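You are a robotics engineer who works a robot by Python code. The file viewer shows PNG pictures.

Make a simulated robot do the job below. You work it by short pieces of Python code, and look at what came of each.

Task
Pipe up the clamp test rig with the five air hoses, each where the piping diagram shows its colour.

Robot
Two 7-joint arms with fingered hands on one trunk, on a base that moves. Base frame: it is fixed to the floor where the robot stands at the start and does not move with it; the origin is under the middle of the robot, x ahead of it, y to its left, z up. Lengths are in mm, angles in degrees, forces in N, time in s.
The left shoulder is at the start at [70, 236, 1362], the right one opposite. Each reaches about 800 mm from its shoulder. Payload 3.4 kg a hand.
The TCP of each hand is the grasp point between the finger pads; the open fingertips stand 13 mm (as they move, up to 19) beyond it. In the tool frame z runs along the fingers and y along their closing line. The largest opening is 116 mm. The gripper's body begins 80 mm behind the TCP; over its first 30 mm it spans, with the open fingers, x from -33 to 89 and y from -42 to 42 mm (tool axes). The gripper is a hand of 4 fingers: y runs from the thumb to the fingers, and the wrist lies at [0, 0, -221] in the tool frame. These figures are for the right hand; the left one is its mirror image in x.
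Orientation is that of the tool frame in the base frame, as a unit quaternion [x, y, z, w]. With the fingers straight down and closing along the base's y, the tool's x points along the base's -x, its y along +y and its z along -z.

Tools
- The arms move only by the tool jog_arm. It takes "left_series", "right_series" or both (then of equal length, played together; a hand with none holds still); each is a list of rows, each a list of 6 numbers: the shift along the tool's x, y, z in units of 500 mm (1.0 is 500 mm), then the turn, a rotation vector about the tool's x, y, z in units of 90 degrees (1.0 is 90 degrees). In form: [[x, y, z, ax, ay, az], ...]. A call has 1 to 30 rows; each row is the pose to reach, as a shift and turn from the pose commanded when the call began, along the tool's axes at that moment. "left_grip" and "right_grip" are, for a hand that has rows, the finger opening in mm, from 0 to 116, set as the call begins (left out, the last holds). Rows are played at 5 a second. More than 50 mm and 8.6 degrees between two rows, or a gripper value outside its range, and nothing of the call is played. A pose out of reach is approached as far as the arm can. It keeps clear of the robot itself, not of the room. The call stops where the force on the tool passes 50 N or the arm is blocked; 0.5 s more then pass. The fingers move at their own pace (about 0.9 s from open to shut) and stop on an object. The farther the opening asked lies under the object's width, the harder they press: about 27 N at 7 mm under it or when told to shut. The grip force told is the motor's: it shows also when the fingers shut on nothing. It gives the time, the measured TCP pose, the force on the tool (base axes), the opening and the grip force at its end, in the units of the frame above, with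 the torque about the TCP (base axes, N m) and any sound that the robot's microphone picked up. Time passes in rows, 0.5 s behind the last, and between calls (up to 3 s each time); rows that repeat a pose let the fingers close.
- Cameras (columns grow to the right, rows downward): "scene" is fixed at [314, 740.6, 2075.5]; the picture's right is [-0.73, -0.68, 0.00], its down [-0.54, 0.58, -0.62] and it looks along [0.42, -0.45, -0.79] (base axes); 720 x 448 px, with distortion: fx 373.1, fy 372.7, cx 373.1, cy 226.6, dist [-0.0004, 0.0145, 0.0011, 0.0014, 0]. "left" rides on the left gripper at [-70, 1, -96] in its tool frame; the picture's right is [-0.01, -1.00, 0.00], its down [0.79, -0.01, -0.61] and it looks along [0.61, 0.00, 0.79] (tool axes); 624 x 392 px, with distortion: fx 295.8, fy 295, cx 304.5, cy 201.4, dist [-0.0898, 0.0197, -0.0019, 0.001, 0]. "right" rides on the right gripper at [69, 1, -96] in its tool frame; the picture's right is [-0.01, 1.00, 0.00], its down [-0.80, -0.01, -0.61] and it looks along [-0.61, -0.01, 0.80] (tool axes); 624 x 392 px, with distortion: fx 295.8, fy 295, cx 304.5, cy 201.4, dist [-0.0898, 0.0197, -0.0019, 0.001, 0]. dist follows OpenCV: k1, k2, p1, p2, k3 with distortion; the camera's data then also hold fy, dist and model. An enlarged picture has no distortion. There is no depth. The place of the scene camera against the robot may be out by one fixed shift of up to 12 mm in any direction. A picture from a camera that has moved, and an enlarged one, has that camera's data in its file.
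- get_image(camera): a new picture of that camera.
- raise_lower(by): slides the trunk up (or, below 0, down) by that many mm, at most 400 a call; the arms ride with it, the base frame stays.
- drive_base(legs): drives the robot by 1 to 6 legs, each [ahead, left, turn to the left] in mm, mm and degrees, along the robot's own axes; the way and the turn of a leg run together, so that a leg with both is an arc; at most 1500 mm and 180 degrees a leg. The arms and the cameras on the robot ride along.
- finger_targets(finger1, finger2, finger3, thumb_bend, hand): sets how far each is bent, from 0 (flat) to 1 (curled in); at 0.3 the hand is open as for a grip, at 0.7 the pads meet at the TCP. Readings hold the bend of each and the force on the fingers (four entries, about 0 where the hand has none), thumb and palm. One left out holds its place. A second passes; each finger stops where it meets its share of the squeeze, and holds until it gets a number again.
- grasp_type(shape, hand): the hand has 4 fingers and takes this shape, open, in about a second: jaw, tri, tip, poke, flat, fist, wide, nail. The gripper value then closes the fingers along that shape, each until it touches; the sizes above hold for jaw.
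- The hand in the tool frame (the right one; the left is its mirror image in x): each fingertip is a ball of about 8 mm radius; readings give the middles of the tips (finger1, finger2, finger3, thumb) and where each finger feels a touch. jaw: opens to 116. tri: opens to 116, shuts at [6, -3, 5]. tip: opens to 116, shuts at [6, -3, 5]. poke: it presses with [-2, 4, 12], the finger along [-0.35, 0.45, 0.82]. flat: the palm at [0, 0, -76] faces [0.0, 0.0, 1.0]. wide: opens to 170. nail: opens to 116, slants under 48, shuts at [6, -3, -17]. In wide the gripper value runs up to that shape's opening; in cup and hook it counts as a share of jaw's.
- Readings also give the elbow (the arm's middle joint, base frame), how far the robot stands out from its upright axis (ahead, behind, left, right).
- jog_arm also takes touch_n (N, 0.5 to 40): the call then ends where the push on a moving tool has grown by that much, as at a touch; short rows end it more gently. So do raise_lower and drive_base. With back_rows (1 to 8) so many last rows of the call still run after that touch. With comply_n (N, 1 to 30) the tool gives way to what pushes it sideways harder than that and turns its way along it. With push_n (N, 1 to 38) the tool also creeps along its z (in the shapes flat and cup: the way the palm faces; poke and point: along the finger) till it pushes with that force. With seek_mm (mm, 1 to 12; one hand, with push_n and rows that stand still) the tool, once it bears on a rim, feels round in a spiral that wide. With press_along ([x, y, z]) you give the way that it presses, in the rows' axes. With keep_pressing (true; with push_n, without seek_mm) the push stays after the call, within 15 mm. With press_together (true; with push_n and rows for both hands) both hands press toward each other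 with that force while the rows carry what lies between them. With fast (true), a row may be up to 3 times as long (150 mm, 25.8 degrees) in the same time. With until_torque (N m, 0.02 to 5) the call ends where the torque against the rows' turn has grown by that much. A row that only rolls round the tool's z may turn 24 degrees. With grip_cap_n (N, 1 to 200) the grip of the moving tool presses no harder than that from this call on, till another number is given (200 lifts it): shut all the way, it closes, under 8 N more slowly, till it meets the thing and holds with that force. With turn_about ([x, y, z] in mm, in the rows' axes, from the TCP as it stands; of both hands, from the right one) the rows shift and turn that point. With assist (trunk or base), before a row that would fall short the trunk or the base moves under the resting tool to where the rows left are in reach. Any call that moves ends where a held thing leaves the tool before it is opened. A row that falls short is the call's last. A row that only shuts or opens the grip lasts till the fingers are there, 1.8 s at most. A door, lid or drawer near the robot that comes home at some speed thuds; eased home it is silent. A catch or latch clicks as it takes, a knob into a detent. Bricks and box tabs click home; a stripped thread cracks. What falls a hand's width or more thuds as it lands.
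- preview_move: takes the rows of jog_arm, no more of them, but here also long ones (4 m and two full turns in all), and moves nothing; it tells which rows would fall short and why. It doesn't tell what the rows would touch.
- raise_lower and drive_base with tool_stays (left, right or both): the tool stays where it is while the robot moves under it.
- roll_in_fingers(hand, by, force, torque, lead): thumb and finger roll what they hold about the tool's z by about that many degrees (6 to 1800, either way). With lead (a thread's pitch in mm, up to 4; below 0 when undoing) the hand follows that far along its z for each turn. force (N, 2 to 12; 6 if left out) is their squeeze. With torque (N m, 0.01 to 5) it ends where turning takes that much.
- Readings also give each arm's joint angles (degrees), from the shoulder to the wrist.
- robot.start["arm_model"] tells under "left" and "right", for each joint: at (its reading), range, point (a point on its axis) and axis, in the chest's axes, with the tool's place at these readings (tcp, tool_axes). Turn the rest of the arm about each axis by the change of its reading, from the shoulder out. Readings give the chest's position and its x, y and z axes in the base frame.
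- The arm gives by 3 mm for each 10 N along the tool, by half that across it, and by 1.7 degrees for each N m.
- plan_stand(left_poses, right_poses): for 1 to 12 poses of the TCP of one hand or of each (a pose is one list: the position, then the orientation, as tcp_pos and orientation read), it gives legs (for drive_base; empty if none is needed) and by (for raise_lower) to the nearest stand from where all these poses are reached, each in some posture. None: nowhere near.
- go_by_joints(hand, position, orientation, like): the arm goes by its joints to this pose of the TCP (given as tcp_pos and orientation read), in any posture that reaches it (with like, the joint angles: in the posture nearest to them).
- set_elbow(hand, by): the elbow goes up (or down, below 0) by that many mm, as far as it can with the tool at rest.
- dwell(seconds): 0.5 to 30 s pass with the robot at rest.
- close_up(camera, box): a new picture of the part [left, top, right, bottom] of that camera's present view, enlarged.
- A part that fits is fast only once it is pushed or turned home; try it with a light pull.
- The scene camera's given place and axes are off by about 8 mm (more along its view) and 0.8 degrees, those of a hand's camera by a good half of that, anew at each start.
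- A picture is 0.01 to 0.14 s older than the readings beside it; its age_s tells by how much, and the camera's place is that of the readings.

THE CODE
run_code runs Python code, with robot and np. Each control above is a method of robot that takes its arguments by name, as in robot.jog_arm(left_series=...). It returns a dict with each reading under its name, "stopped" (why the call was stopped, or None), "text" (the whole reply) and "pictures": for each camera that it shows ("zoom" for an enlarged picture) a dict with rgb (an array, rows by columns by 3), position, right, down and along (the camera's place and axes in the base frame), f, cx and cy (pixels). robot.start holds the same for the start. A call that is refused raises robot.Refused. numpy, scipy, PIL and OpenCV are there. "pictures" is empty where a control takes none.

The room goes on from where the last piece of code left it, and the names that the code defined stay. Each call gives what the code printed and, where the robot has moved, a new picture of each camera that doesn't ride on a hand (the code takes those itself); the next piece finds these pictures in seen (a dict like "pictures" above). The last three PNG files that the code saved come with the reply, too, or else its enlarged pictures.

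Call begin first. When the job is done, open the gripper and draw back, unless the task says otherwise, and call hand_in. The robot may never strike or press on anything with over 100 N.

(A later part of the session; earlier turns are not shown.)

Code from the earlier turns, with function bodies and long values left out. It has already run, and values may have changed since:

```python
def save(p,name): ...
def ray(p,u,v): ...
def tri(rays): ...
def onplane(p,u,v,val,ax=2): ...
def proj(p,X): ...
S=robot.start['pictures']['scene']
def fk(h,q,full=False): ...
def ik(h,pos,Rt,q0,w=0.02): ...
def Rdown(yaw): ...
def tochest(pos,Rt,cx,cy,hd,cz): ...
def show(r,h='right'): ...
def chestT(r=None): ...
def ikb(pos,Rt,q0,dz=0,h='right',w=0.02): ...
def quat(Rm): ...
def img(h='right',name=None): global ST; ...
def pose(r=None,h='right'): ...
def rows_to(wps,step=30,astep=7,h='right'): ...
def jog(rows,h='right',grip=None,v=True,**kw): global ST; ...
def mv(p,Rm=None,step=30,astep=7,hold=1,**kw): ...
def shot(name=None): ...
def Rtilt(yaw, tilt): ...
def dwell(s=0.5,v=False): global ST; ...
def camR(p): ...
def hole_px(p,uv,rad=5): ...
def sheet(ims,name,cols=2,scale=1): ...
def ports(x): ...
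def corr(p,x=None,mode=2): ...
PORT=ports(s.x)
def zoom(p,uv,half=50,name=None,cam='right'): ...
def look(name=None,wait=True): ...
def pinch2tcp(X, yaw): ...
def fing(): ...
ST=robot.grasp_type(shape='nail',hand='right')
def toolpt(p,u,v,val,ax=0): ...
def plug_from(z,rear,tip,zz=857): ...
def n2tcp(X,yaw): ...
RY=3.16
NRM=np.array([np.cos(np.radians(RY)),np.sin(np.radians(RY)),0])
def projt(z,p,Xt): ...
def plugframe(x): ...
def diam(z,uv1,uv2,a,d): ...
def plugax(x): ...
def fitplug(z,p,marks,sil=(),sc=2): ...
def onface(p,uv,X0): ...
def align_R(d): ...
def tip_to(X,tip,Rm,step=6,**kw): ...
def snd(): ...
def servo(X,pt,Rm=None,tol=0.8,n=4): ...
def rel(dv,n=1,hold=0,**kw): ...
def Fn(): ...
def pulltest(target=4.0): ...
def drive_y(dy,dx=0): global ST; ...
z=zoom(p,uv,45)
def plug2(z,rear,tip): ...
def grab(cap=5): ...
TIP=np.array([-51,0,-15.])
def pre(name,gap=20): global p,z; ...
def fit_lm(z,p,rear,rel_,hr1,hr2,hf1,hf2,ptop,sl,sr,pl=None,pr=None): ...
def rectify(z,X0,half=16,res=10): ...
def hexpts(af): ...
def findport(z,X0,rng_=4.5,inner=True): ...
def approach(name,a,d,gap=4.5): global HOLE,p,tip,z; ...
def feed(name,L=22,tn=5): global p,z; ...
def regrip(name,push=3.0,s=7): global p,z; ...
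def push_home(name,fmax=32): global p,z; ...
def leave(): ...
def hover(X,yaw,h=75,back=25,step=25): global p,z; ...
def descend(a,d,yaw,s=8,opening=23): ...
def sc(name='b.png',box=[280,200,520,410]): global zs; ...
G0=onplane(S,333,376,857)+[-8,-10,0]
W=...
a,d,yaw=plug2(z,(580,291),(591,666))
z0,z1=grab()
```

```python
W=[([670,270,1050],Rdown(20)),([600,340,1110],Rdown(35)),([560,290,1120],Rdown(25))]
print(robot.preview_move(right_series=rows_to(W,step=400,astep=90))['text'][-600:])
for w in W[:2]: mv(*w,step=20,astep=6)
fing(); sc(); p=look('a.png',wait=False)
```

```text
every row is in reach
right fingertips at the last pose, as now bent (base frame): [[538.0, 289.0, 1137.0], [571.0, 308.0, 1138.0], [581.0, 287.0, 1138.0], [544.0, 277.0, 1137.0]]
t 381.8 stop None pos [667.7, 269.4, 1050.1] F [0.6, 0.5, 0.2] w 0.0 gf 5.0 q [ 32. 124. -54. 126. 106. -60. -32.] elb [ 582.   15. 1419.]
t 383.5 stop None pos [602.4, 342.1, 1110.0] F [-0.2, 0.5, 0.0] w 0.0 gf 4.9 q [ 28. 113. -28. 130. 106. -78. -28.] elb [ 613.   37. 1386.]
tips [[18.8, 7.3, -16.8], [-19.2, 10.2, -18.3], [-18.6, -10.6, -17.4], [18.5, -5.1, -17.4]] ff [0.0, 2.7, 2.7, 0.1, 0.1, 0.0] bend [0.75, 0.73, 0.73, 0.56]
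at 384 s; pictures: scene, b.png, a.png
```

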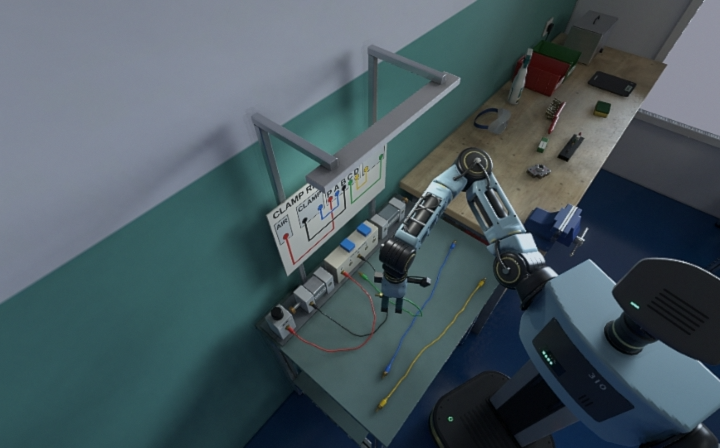

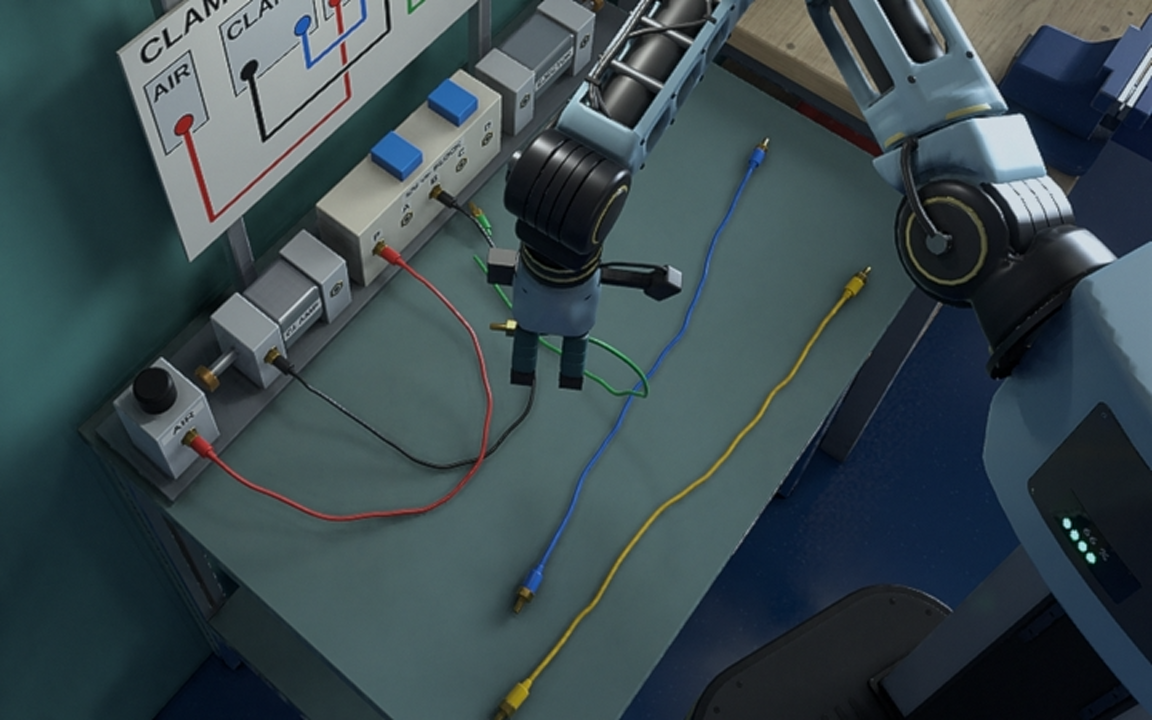

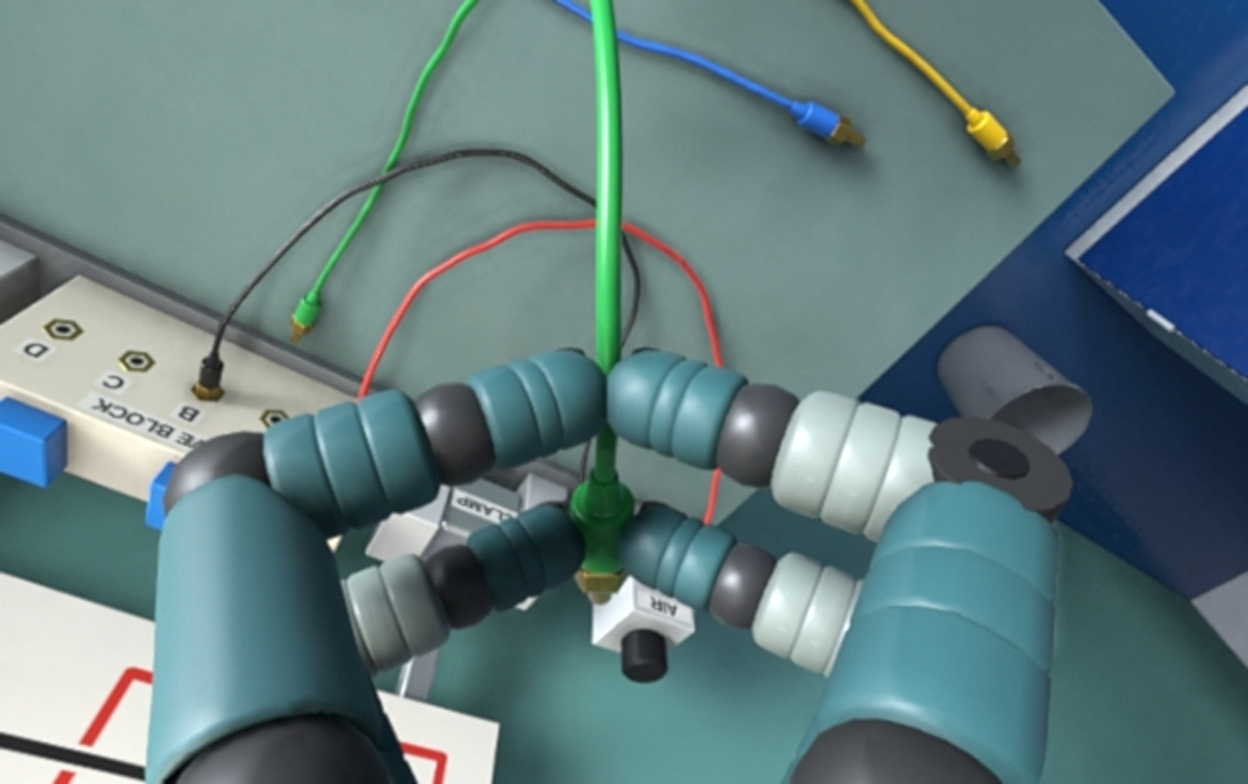

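```python
W=[([630,200,1060],Rdown(15)),([610,40,1000],Rdown(-5)),([590,-90,950],Rdown(-25))]
print(robot.preview_move(right_series=rows_to(W,step=400,astep=90))['text'][-600:])
```

```text
right hand would fall short: row 2, 3 (row 2: joint 2 at its end (1 is at the shoulder); short by 116.0 mm and 13.0 degrees; another posture of the arm reaches the last pose; with assist the robot looks for a place from which the rows are in reach)
right fingertips at the last pose, as now bent (base frame): [[576.0, -77.0, 967.0], [611.0, -90.0, 968.0], [602.0, -110.0, 968.0], [570.0, -88.0, 967.0]]
at 384 s; pictures: scene
```

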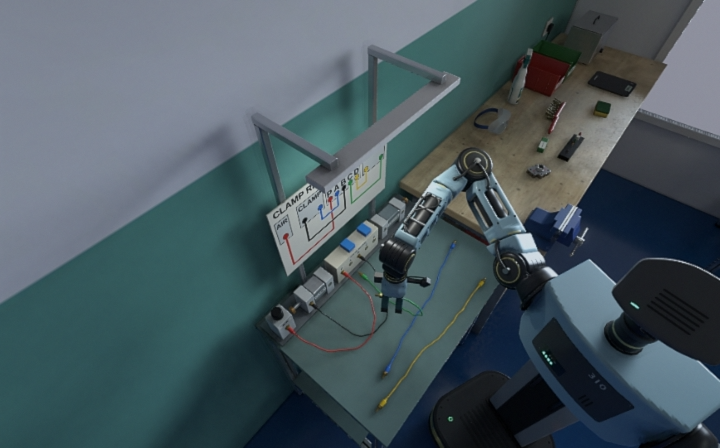

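```python
mv([640,200,1065],Rdown(15),step=18,astep=6)
drive_y(-30,-130); fing(); sc(); p=look('a.png',wait=False)
```

```text
t 386.9 stop None pos [638.6, 199.3, 1064.2] F [-0.4, -0.2, -0.2] w 0.0 gf 5.0 q [ 42. 141. -68. 137. 108. -57. -37.] elb [ 514.  -35. 1444.]
t 389.0 stop None pos [510.4, 167.3, 1064.4] F [0.1, -0.3, 0.0] w 0.0 gf 5.1 q [ 42. 141. -68. 137. 108. -57. -37.] elb [ 387.  -62. 1445.]
[0.7, 131.6, 70.3]
tips [[18.8, 7.3, -16.8], [-19.2, 10.2, -18.3], [-18.6, -10.6, -17.4], [18.5, -5.1, -17.4]] ff [0.1, 2.5, 2.4, 0.1, 0.1, 0.0] bend [0.75, 0.73, 0.74, 0.56]
at 389 s; pictures: scene, b.png, a.png
```

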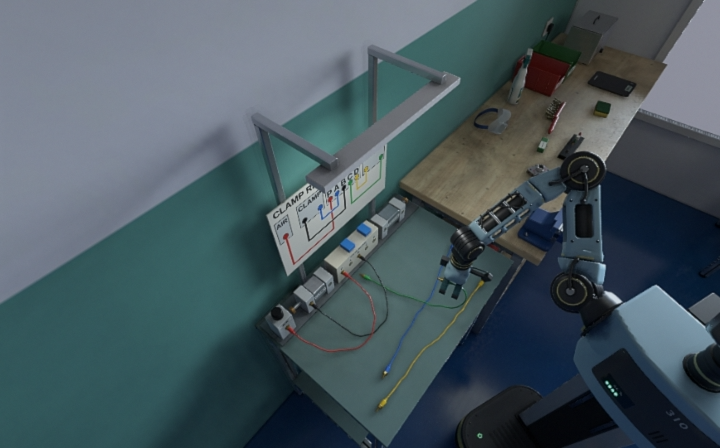

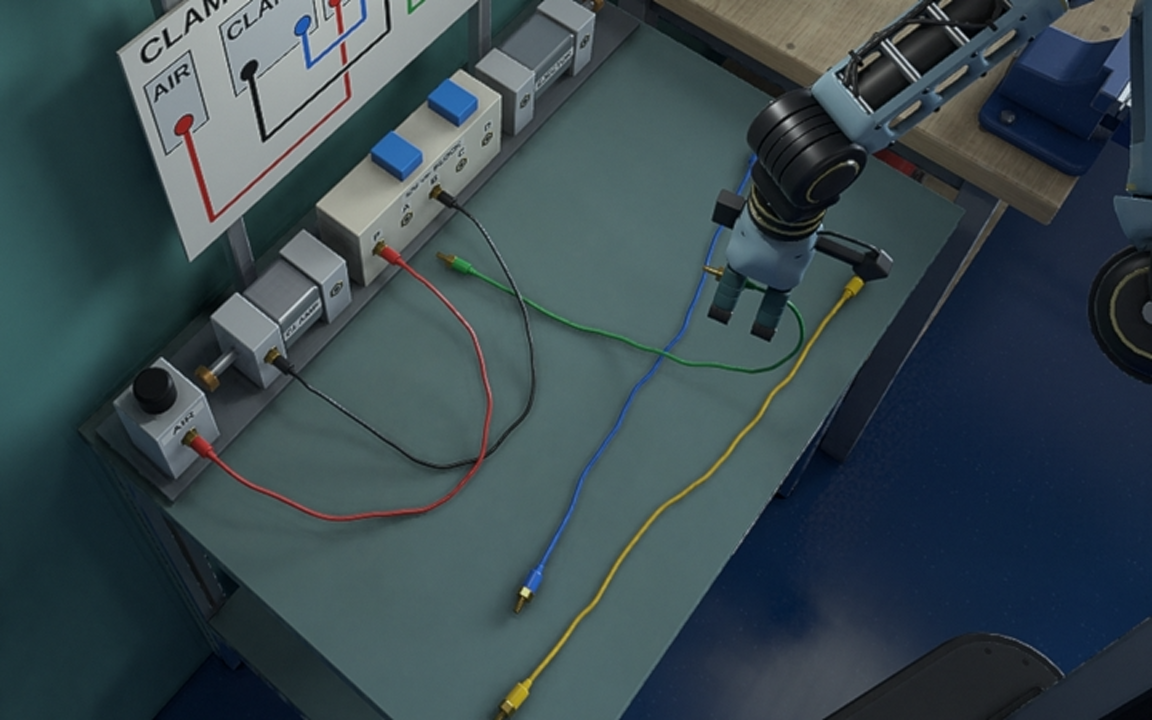

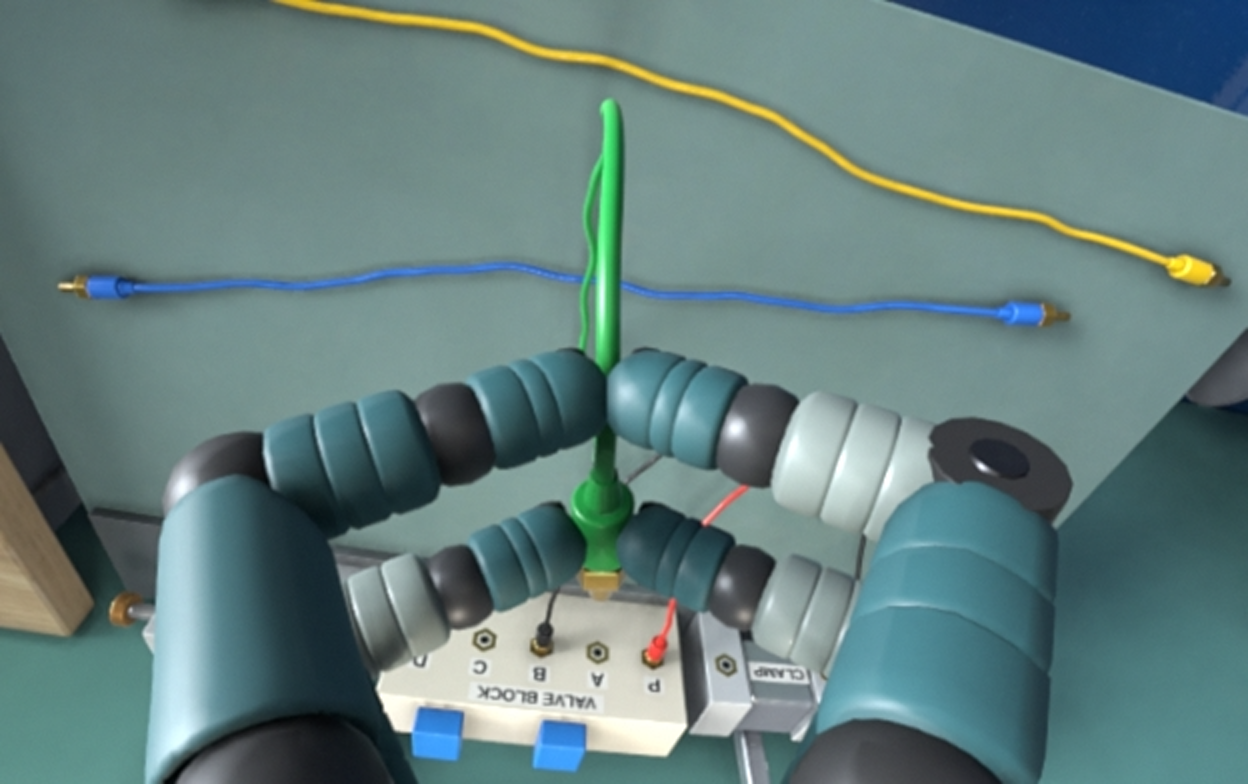

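```python
drive_y(-260,10); fing(); sc(); p=look('a.png',wait=False)
```

```text
t 392.0 stop None pos [517.8, -90.2, 1065.3] F [-0.6, -0.4, -0.3] w 0.0 gf 5.4 q [ 42. 141. -68. 137. 109. -57. -37.] elb [ 400. -322. 1442.]
[11.9, -132.1, 70.4]
tips [[18.8, 7.3, -16.8], [-19.2, 10.2, -18.3], [-18.6, -10.6, -17.4], [18.5, -5.1, -17.4]] ff [0.0, 2.5, 2.4, 0.0, 0.0, 0.0] bend [0.75, 0.74, 0.74, 0.56]
at 392 s; pictures: scene, b.png, a.png
```

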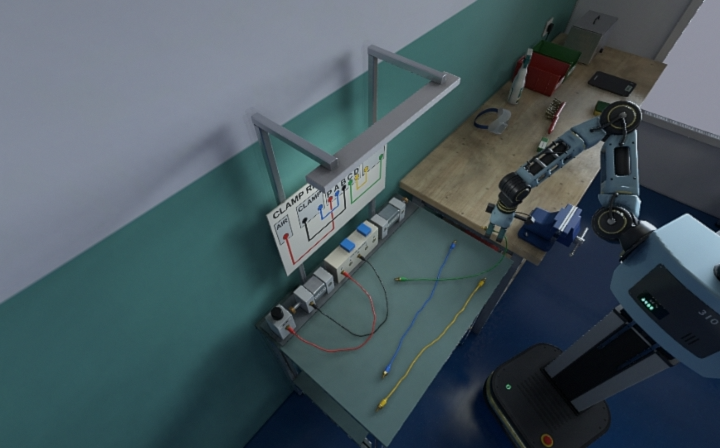

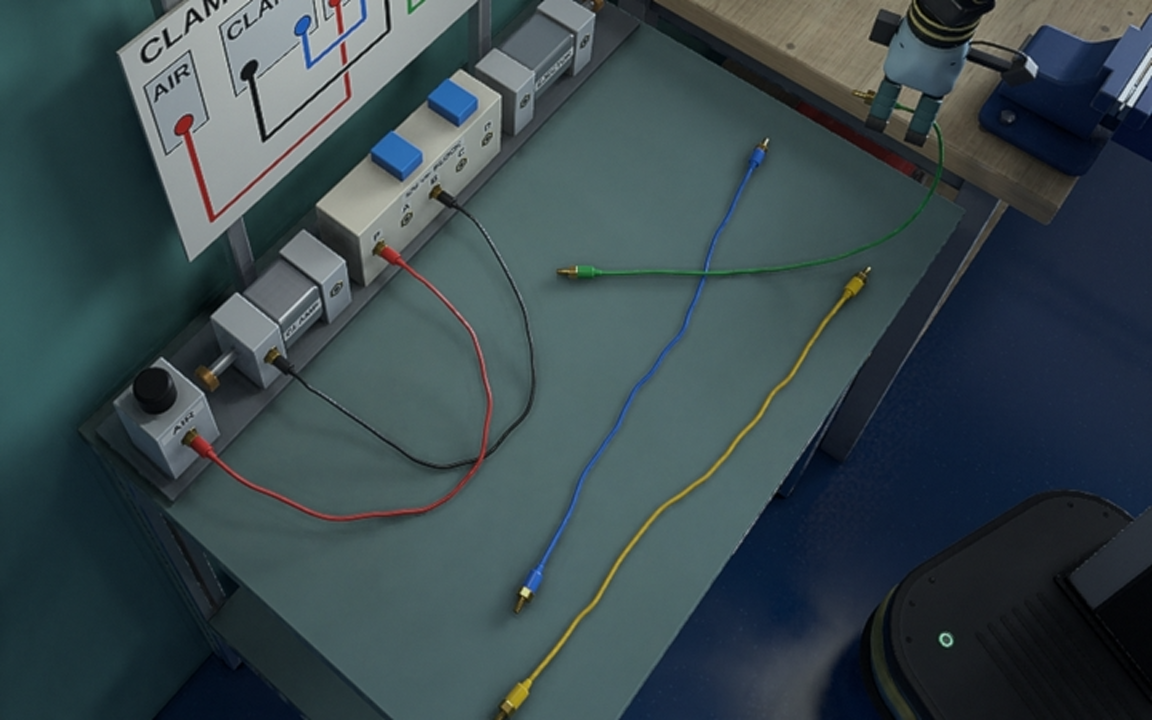

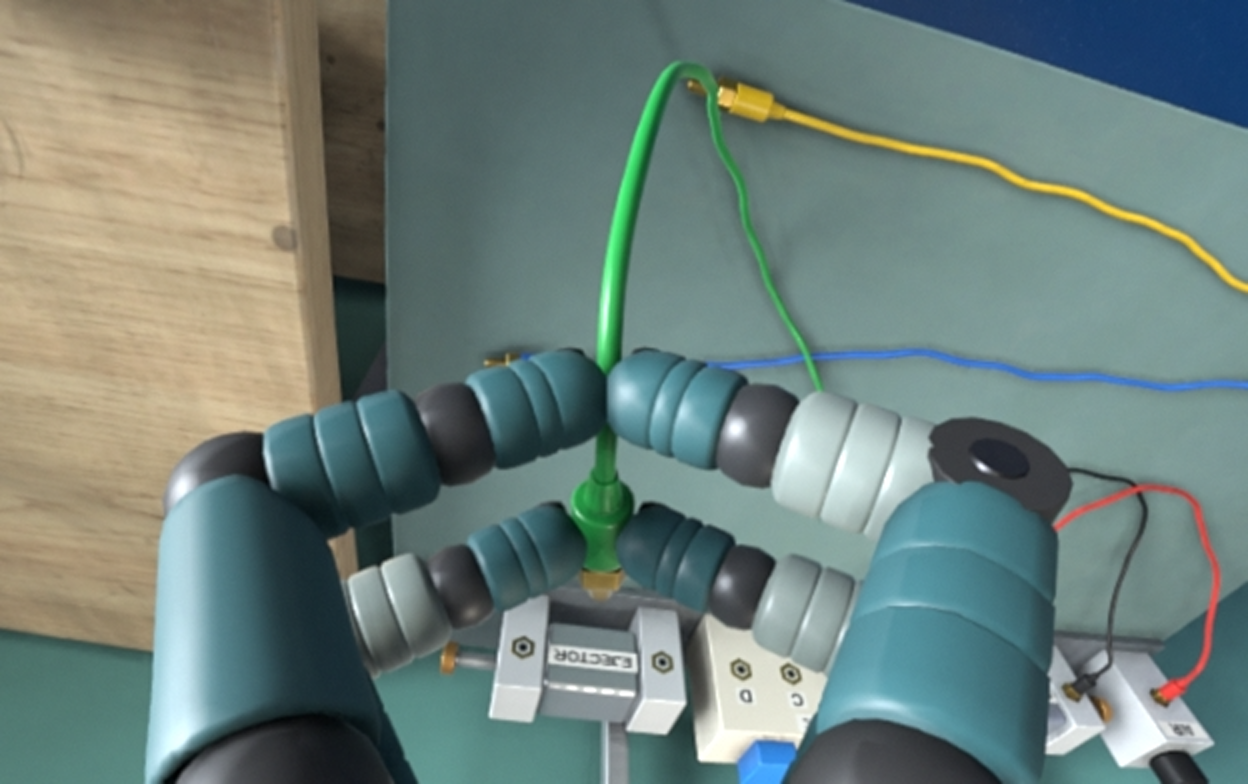

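```python
mv([650,-80,990],Rdown(6),step=18,astep=6)
mv([735,-72,925],Rdown(RY),step=18,astep=6); fing()
hd=np.radians(ST['robot x, y, heading'][2]); dx,dy=125-ST['robot x, y, heading'][0],20-ST['robot x, y, heading'][1]
ST=robot.drive_base(legs=[[dx*np.cos(hd)+dy*np.sin(hd),-dx*np.sin(hd)+dy*np.cos(hd),0]],tool_stays='right'); show(ST); print(ST['robot x, y, heading']); fing()
mv(PORT['E2']-NRM*45-Rdown(RY)@TIP,Rdown(RY),step=14,astep=5)
pre('E2')
```

```text
t 394.5 stop None pos [650.6, -81.0, 988.5] F [-1.1, -1.0, 0.3] w 0.0 gf 4.9 q [ 36. 116. -71. 103. 107. -56. -41.] elb [ 480. -276. 1376.]
t 396.4 stop None pos [736.2, -70.5, 926.6] F [-0.2, -0.2, -1.1] w 0.0 gf 5.3 q [ 35.  95. -70.  71. 108. -59. -52.] elb [ 518. -225. 1300.]
tips [[18.8, 7.3, -16.8], [-18.9, 8.1, -19.9], [-19.6, -8.4, -20.0], [18.5, -5.1, -17.4]] ff [0.0, 0.1, 0.0, 0.1, 0.0, 0.1] bend [0.75, 0.76, 0.76, 0.56]
t 401.0 stop None pos [735.8, -71.3, 925.7] F [0.1, 0.9, -0.8] w 0.0 gf 4.7 q [ 34. 124. -98. 104. 119. -32. -61.] elb [ 574. -143. 1396.]
[123.5, 21.4, 70.5]
tips [[18.8, 7.3, -16.8], [-18.9, 8.1, -19.9], [-19.6, -8.4, -20.0], [18.5, -5.1, -17.4]] ff [0.0, 0.0, 0.0, 0.0, 0.0, 0.0] bend [0.75, 0.76, 0.76, 0.56]
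t 402.5 stop None pos [785.2, -71.1, 897.4] F [0.1, -1.0, 0.1] w 0.0 gf 4.9 q [  40.  113. -101.   88.  124.  -37.  -68.] elb [ 596. -132. 1351.]
t 403.6 stop None pos [809.5, -69.3, 895.6] F [0.3, 0.7, -0.4] w 0.0 gf 5.5 q [  42.  110. -101.   80.  126.  -40.  -72.] elb [ 604. -128. 1338.]
tips [[18.8, 7.3, -16.8], [-18.9, 8.1, -19.9], [-19.6, -8.4, -20.0], [18.5, -5.1, -17.4]] ff [0.0, 0.0, 0.0, 0.0, 0.1, 0.1] bend [0.75, 0.76, 0.76, 0.56]
port px [[605.02 664.48]] [[631.61 713.68]]
at 404 s; pictures: scene, a.png, b.png
```

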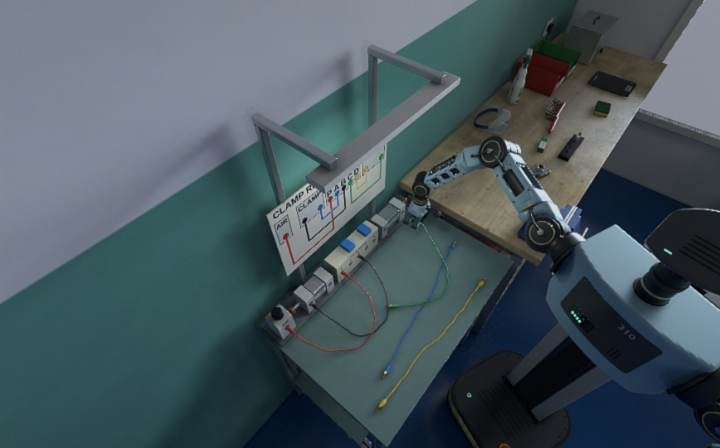

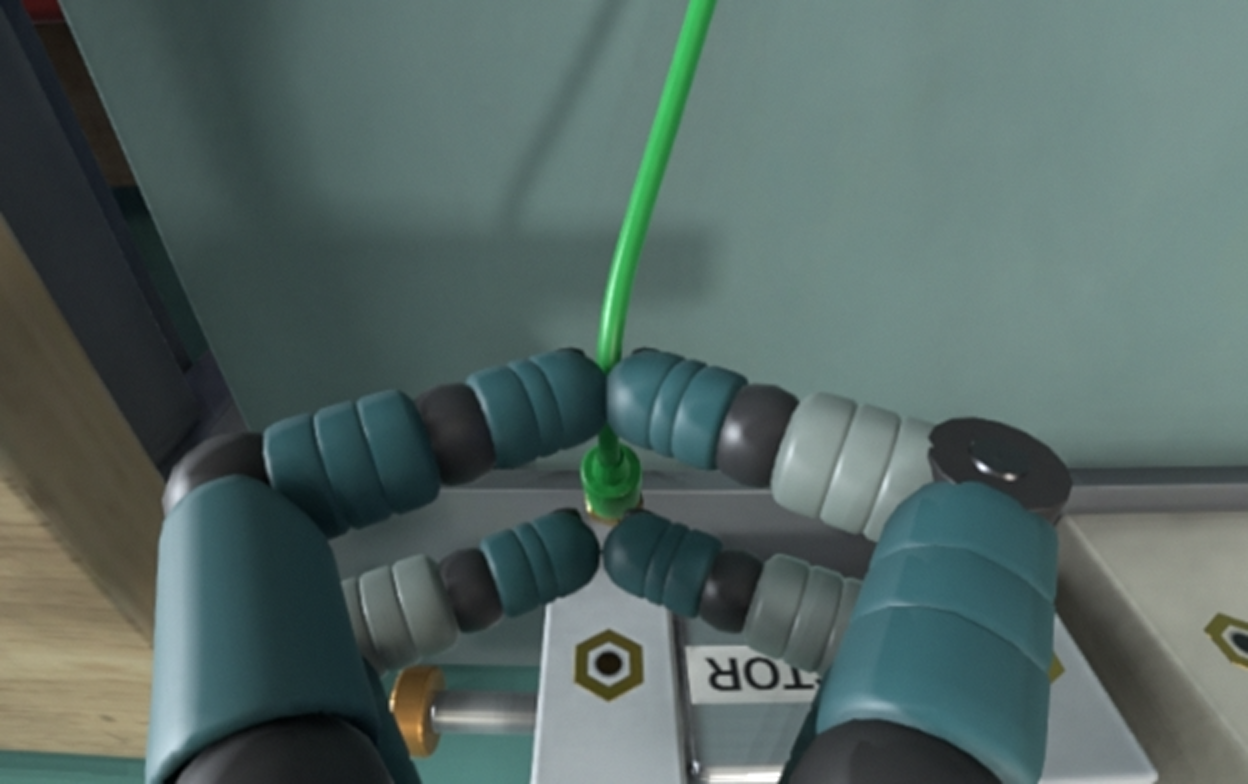

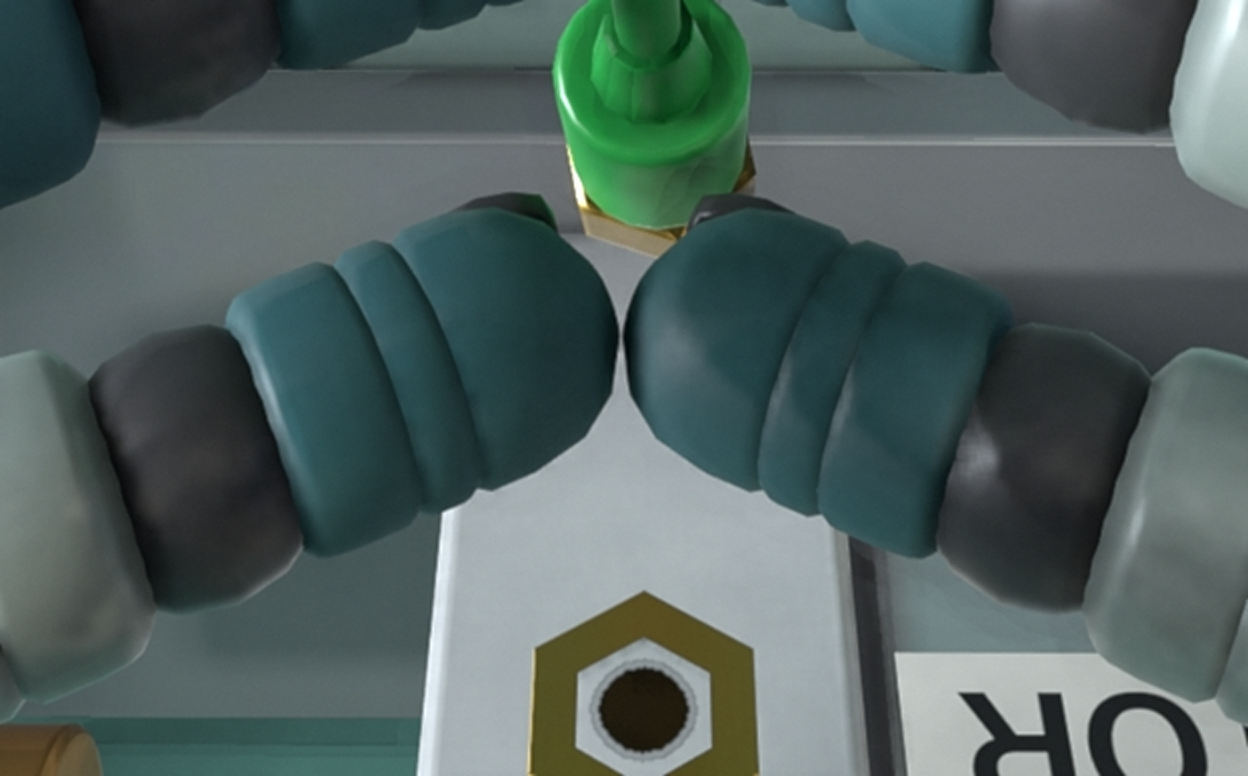

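```python
mv([795,-75,872],Rdown(RY),step=6)
mv([795,-75,846],Rdown(RY),step=3,touch_n=3)
jog([[0]*6]*4,grip=24)
rel([0,0,40],4); rel([-25,0,40],3)
p=look('a.png'); sc()
```

```text
t 405.5 stop None pos [795.0, -74.9, 873.6] F [0.2, -0.4, -0.3] w 0.0 gf 5.1 q [  42.  108. -105.   82.  128.  -36.  -72.] elb [ 609. -123. 1330.]
t 408.3 stop stopped in row 11 (right hand): the force on the tool changed by as much as was asked; the commanded pose now lies on the row's line, as far along as the tool got pos [796.3, -74.3, 846.2] F [-1.1, -0.4, 1.1] w 0.0 gf 3.6 q [  43.  104. -109.   77.  132.  -33.  -74.] elb [ 614. -113. 1316.]
t 409.9 stop None pos [796.2, -74.1, 846.0] F [0.5, 0.6, 0.2] w 24.4 gf 0.0 q [  43.  104. -109.   77.  132.  -33.  -74.] elb [ 614. -113. 1316.]
t 411.2 stop None pos [794.9, -74.4, 887.2] F [-0.2, 0.8, 0.1] w 24.1 gf 0.1 q [  41.  111. -103.   83.  126.  -37.  -70.] elb [ 602. -128. 1340.]
t 412.3 stop None pos [771.1, -75.4, 927.9] F [-0.3, 0.5, -0.3] w 24.1 gf 0.1 q [ 38. 120. -98.  95. 122. -38. -66.] elb [ 578. -143. 1380.]
at 413 s; pictures: scene, a.png, b.png
```

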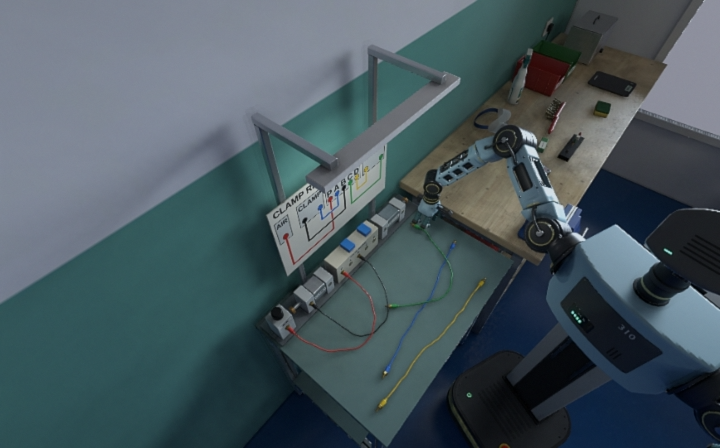

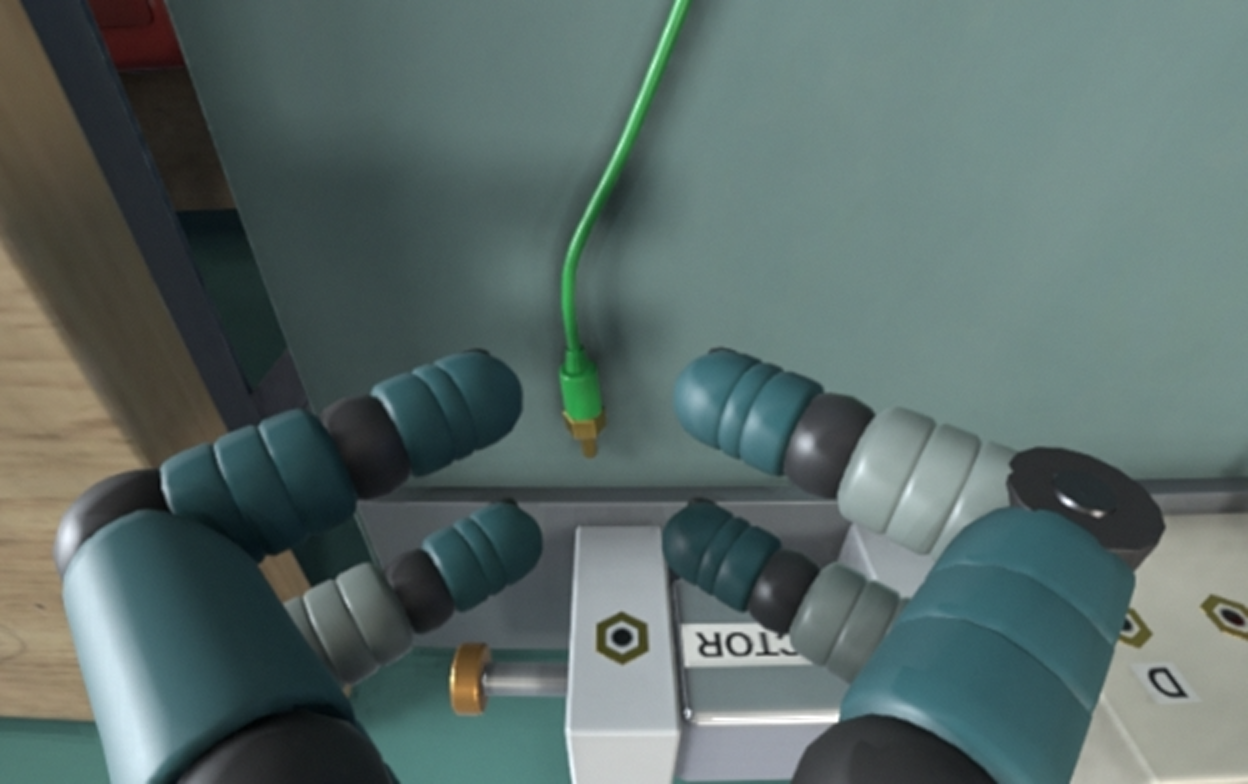

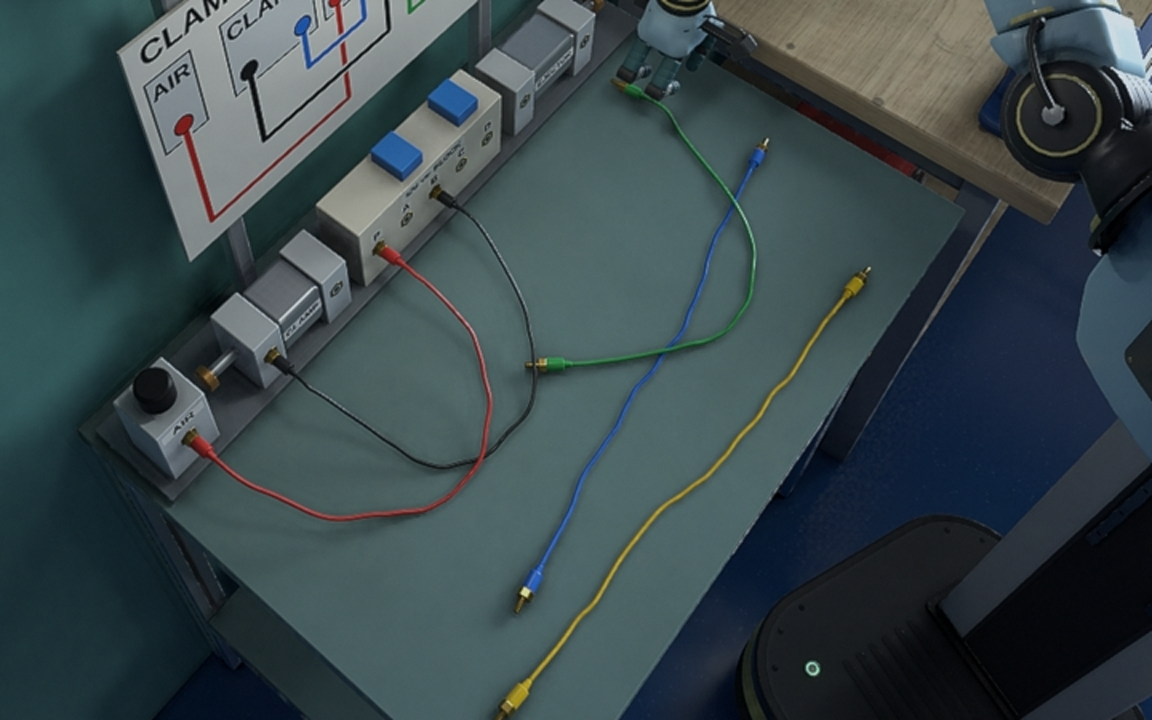

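```python
uv=proj(p,onplane(p,583/2,410/2,857))[0]; z=zoom(p,uv,45); sheet([z],'b.png',1,2)
```

```text
at 413 s; pictures: b.png
```

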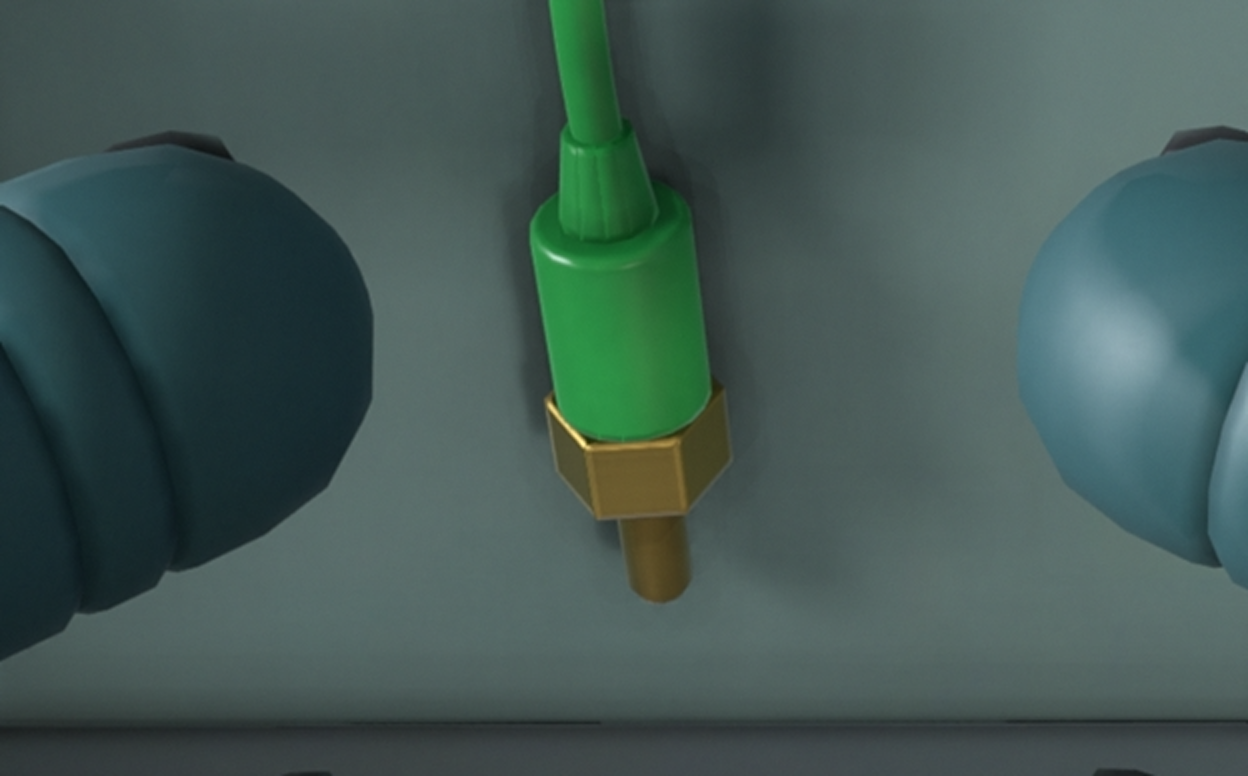

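```python
a,d,yaw=plug2(z,(610,214),(659,583))
p=descend(a,d,yaw)
z0,z1=grab(); sheet([z0,z1],'a.png')
mv([785,-90,925],Rdown(-5),step=15,astep=6)
W=[([785,-190,930],Rdown(-30))]
print(robot.preview_move(right_series=rows_to(W,step=400,astep=90))['text'][-400:])
mv(*W[0],step=15,astep=6); fing(); sc()
```

```text
rear [806.04 -83.91 857.  ] tip [845.21 -78.92 857.  ] yaw 7.3 len 39.5
t 417.0 stop None pos [794.5, -84.4, 852.3] F [-0.2, 0.4, -0.6] w 22.9 gf 0.1 q [  46.  105. -112.   78.  131.  -34.  -80.] elb [ 610. -117. 1315.]
 servo err n,lat,z [ 0.5 -0.6 -2.2]
 servo err n,lat,z [ 0.2 -0.2  0.3]
t 420.6 stop stopped in row 7 (right hand): the force on the tool changed by as much as was asked; the commanded pose now lies on the row's line, as far along as the tool got pos [794.3, -85.1, 842.2] F [0.3, 0.6, 0.2] w 22.9 gf 0.1 q [  46.  103. -114.   76.  133.  -32.  -81.] elb [ 616. -117. 1308.]
t 423.1 stop None pos [794.5, -85.2, 842.0] F [0.0, 0.4, 2.9] w 1.9 gf 4.8 q [  46.  103. -114.   76.  134.  -32.  -82.] elb [ 616. -117. 1308.]
tips [[19.5, 9.0, -17.5], [-19.3, 11.7, -17.9], [-19.7, -11.8, -17.5], [18.5, -7.9, -16.7]] ff [0.4, 4.8, 4.5, 0.1, 1.1, 0.0] bend [0.75, 0.73, 0.73, 0.54]
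t 424.2 stop None pos [795.7, -85.3, 865.0] F [0.0, 0.1, 0.2] w 1.9 gf 4.8 q [  45.  107. -110.   80.  129.  -35.  -79.] elb [ 607. -127. 1323.]
tips [[19.5, 9.0, -17.5], [-19.3, 11.7, -17.9], [-19.7, -11.8, -17.5], [18.5, -7.9, -16.7]] ff [0.0, 4.1, 3.9, 0.0, 0.0, 0.0] bend [0.75, 0.73, 0.73, 0.54]
t 426.4 stop None pos [784.1, -90.9, 924.4] F [0.7, 0.5, 0.1] w 1.6 gf 5.2 q [  40.  119. -100.   90.  126.  -40.  -63.] elb [ 585. -143. 1370.]
every row is in reach
right fingertips at the last pose, as now bent (base frame): [[773.0, -172.0, 947.0], [808.0, -188.0, 948.0], [796.0, -209.0, 948.0], [765.0, -185.0, 947.0]]
t 428.7 stop None pos [785.4, -190.5, 930.0] F [0.9, 0.0, -0.4] w 1.6 gf 5.0 q [  48.  122. -115.   79.  139.  -42.  -62.] elb [ 568. -167. 1366.]
tips [[19.5, 9.0, -17.5], [-19.3, 11.7, -17.9], [-19.7, -11.8, -17.5], [18.5, -7.9, -16.7]] ff [0.1, 4.0, 3.9, 0.1, 0.0, 0.0] bend [0.75, 0.73, 0.73, 0.54]
at 429 s; pictures: scene, a.png, b.png
```

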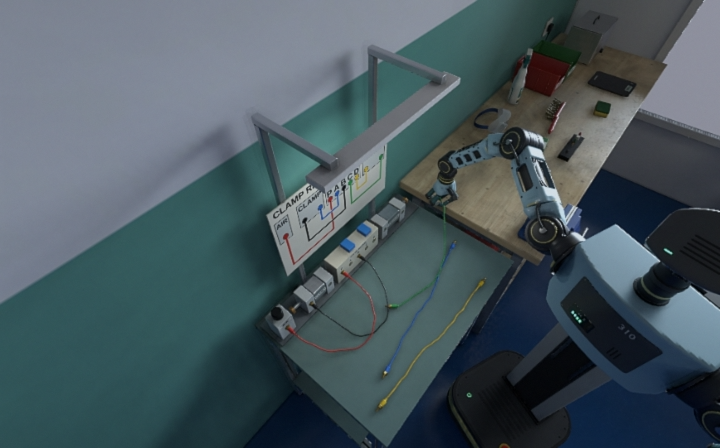

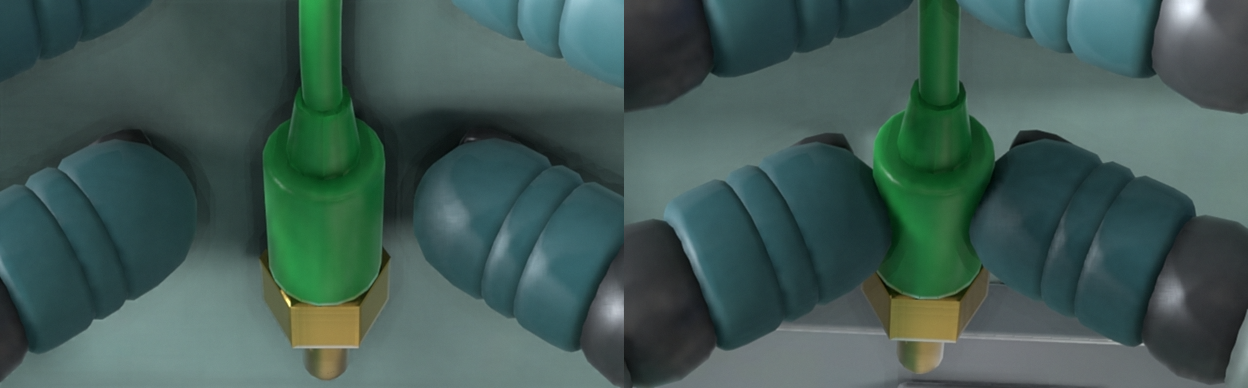

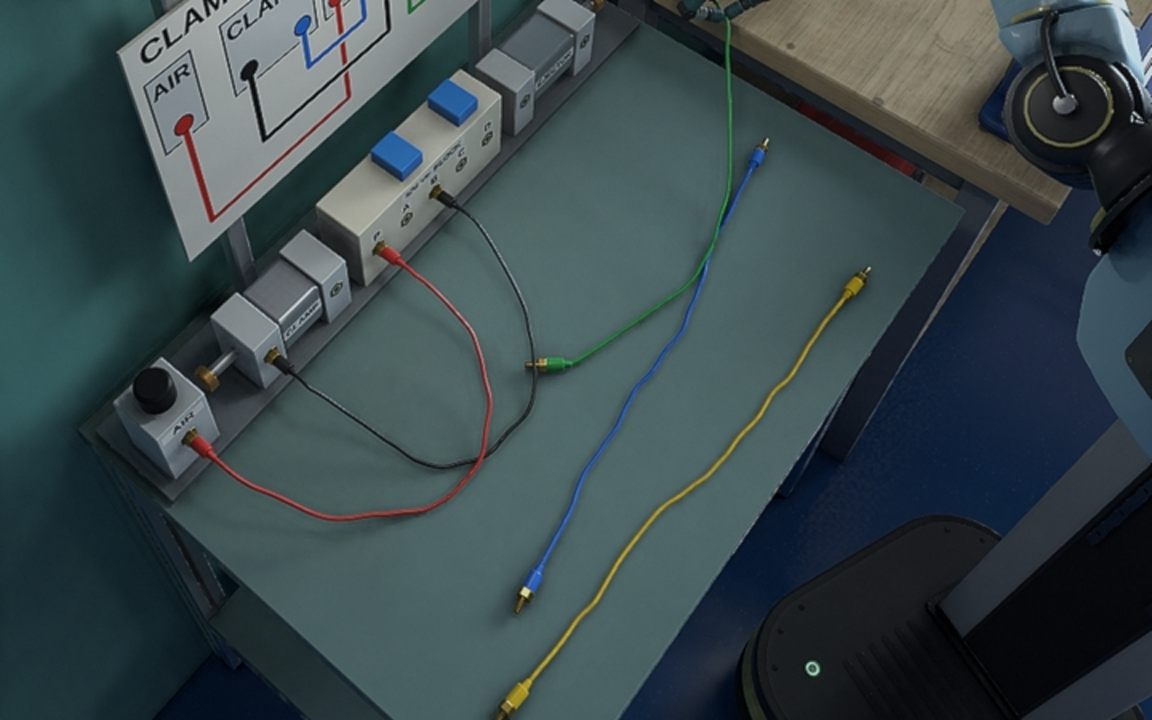

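```python
print(onplane(S,490,120,890))
W=[([785,-262,935],Rdown(-40))]
print(robot.preview_move(right_series=rows_to(W,step=400,astep=90))['text'][-400:])
mv(*W[0],step=10,astep=6,touch_n=3); fing(); sc()
```

```text
[ 975.99 -867.64  890.  ]
every row is in reach
right fingertips at the last pose, as now bent (base frame): [[776.0, -241.0, 952.0], [807.0, -264.0, 953.0], [791.0, -282.0, 953.0], [765.0, -253.0, 952.0]]
t 432.3 stop None pos [783.5, -260.7, 935.5] F [-0.4, -0.2, -0.2] w 1.6 gf 5.2 q [  60.  124. -125.   68.  141.  -48.  -63.] elb [ 552. -190. 1344.]
tips [[19.5, 9.0, -17.5], [-19.3, 11.7, -17.9], [-19.7, -11.8, -17.5], [18.5, -7.9, -16.7]] ff [0.0, 4.0, 3.8, 0.0, 0.0, 0.0] bend [0.75, 0.73, 0.73, 0.54]
at 432 s; pictures: scene, b.png
```

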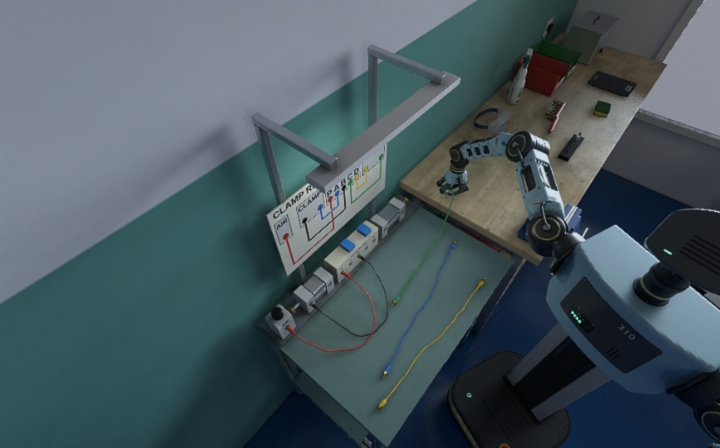

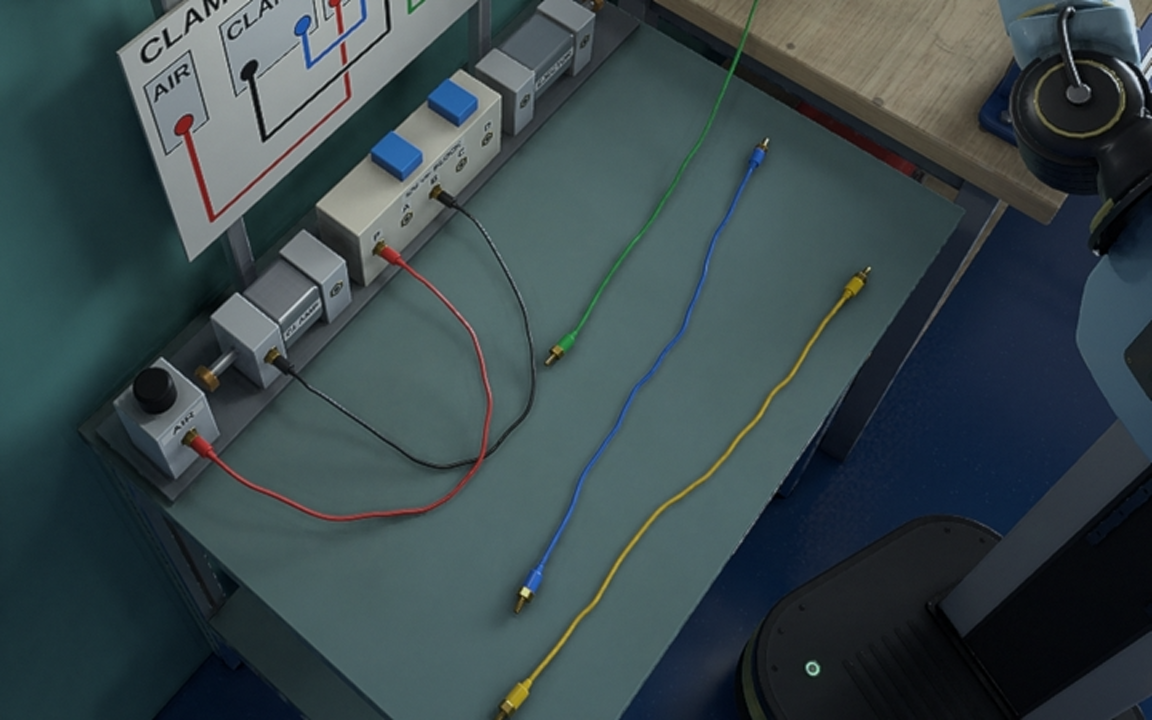

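```python
mv([780,-297,935],Rdown(-40),step=12,astep=6)
mv([770,-200,935],Rdown(-10),step=16,astep=6)
mv([765,-90,920],Rdown(RY),step=16,astep=6)
mv(PORT['E2']-NRM*45-Rdown(RY)@TIP,Rdown(RY),step=14,astep=5)
pre('E2')
```

```text
t 433.6 stop None pos [781.0, -296.4, 933.7] F [0.9, 0.2, -0.5] w 1.6 gf 4.8 q [  71.  126. -130.   59.  136.  -53.  -67.] elb [ 541. -205. 1316.]
t 435.7 stop None pos [769.6, -198.7, 934.2] F [-0.5, -0.7, -0.3] w 1.5 gf 4.8 q [  60.  129. -117.   83.  123.  -47.  -74.] elb [ 536. -195. 1356.]
t 437.5 stop None pos [765.1, -91.3, 920.9] F [-0.3, -0.3, -0.3] w 1.5 gf 4.8 q [  53.  123. -107.   95.  113.  -42.  -64.] elb [ 567. -172. 1357.]
t 438.6 stop None pos [784.3, -70.0, 896.2] F [0.3, 0.3, -0.1] w 1.5 gf 5.4 q [  55.  115. -108.   88.  114.  -42.  -64.] elb [ 588. -152. 1338.]
t 439.8 stop None pos [808.0, -69.8, 897.5] F [0.0, 0.4, 0.2] w 1.5 gf 4.8 q [  56.  112. -108.   81.  117.  -45.  -67.] elb [ 594. -145. 1325.]
tips [[19.5, 9.0, -17.5], [-19.3, 11.7, -17.9], [-19.7, -11.8, -17.5], [18.5, -7.9, -16.7]] ff [0.1, 3.8, 3.6, 0.0, 0.0, 0.0] bend [0.75, 0.73, 0.73, 0.54]
port px [[611.1  660.81]] [[651.48 701.16]]
at 440 s; pictures: scene, a.png, b.png
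```

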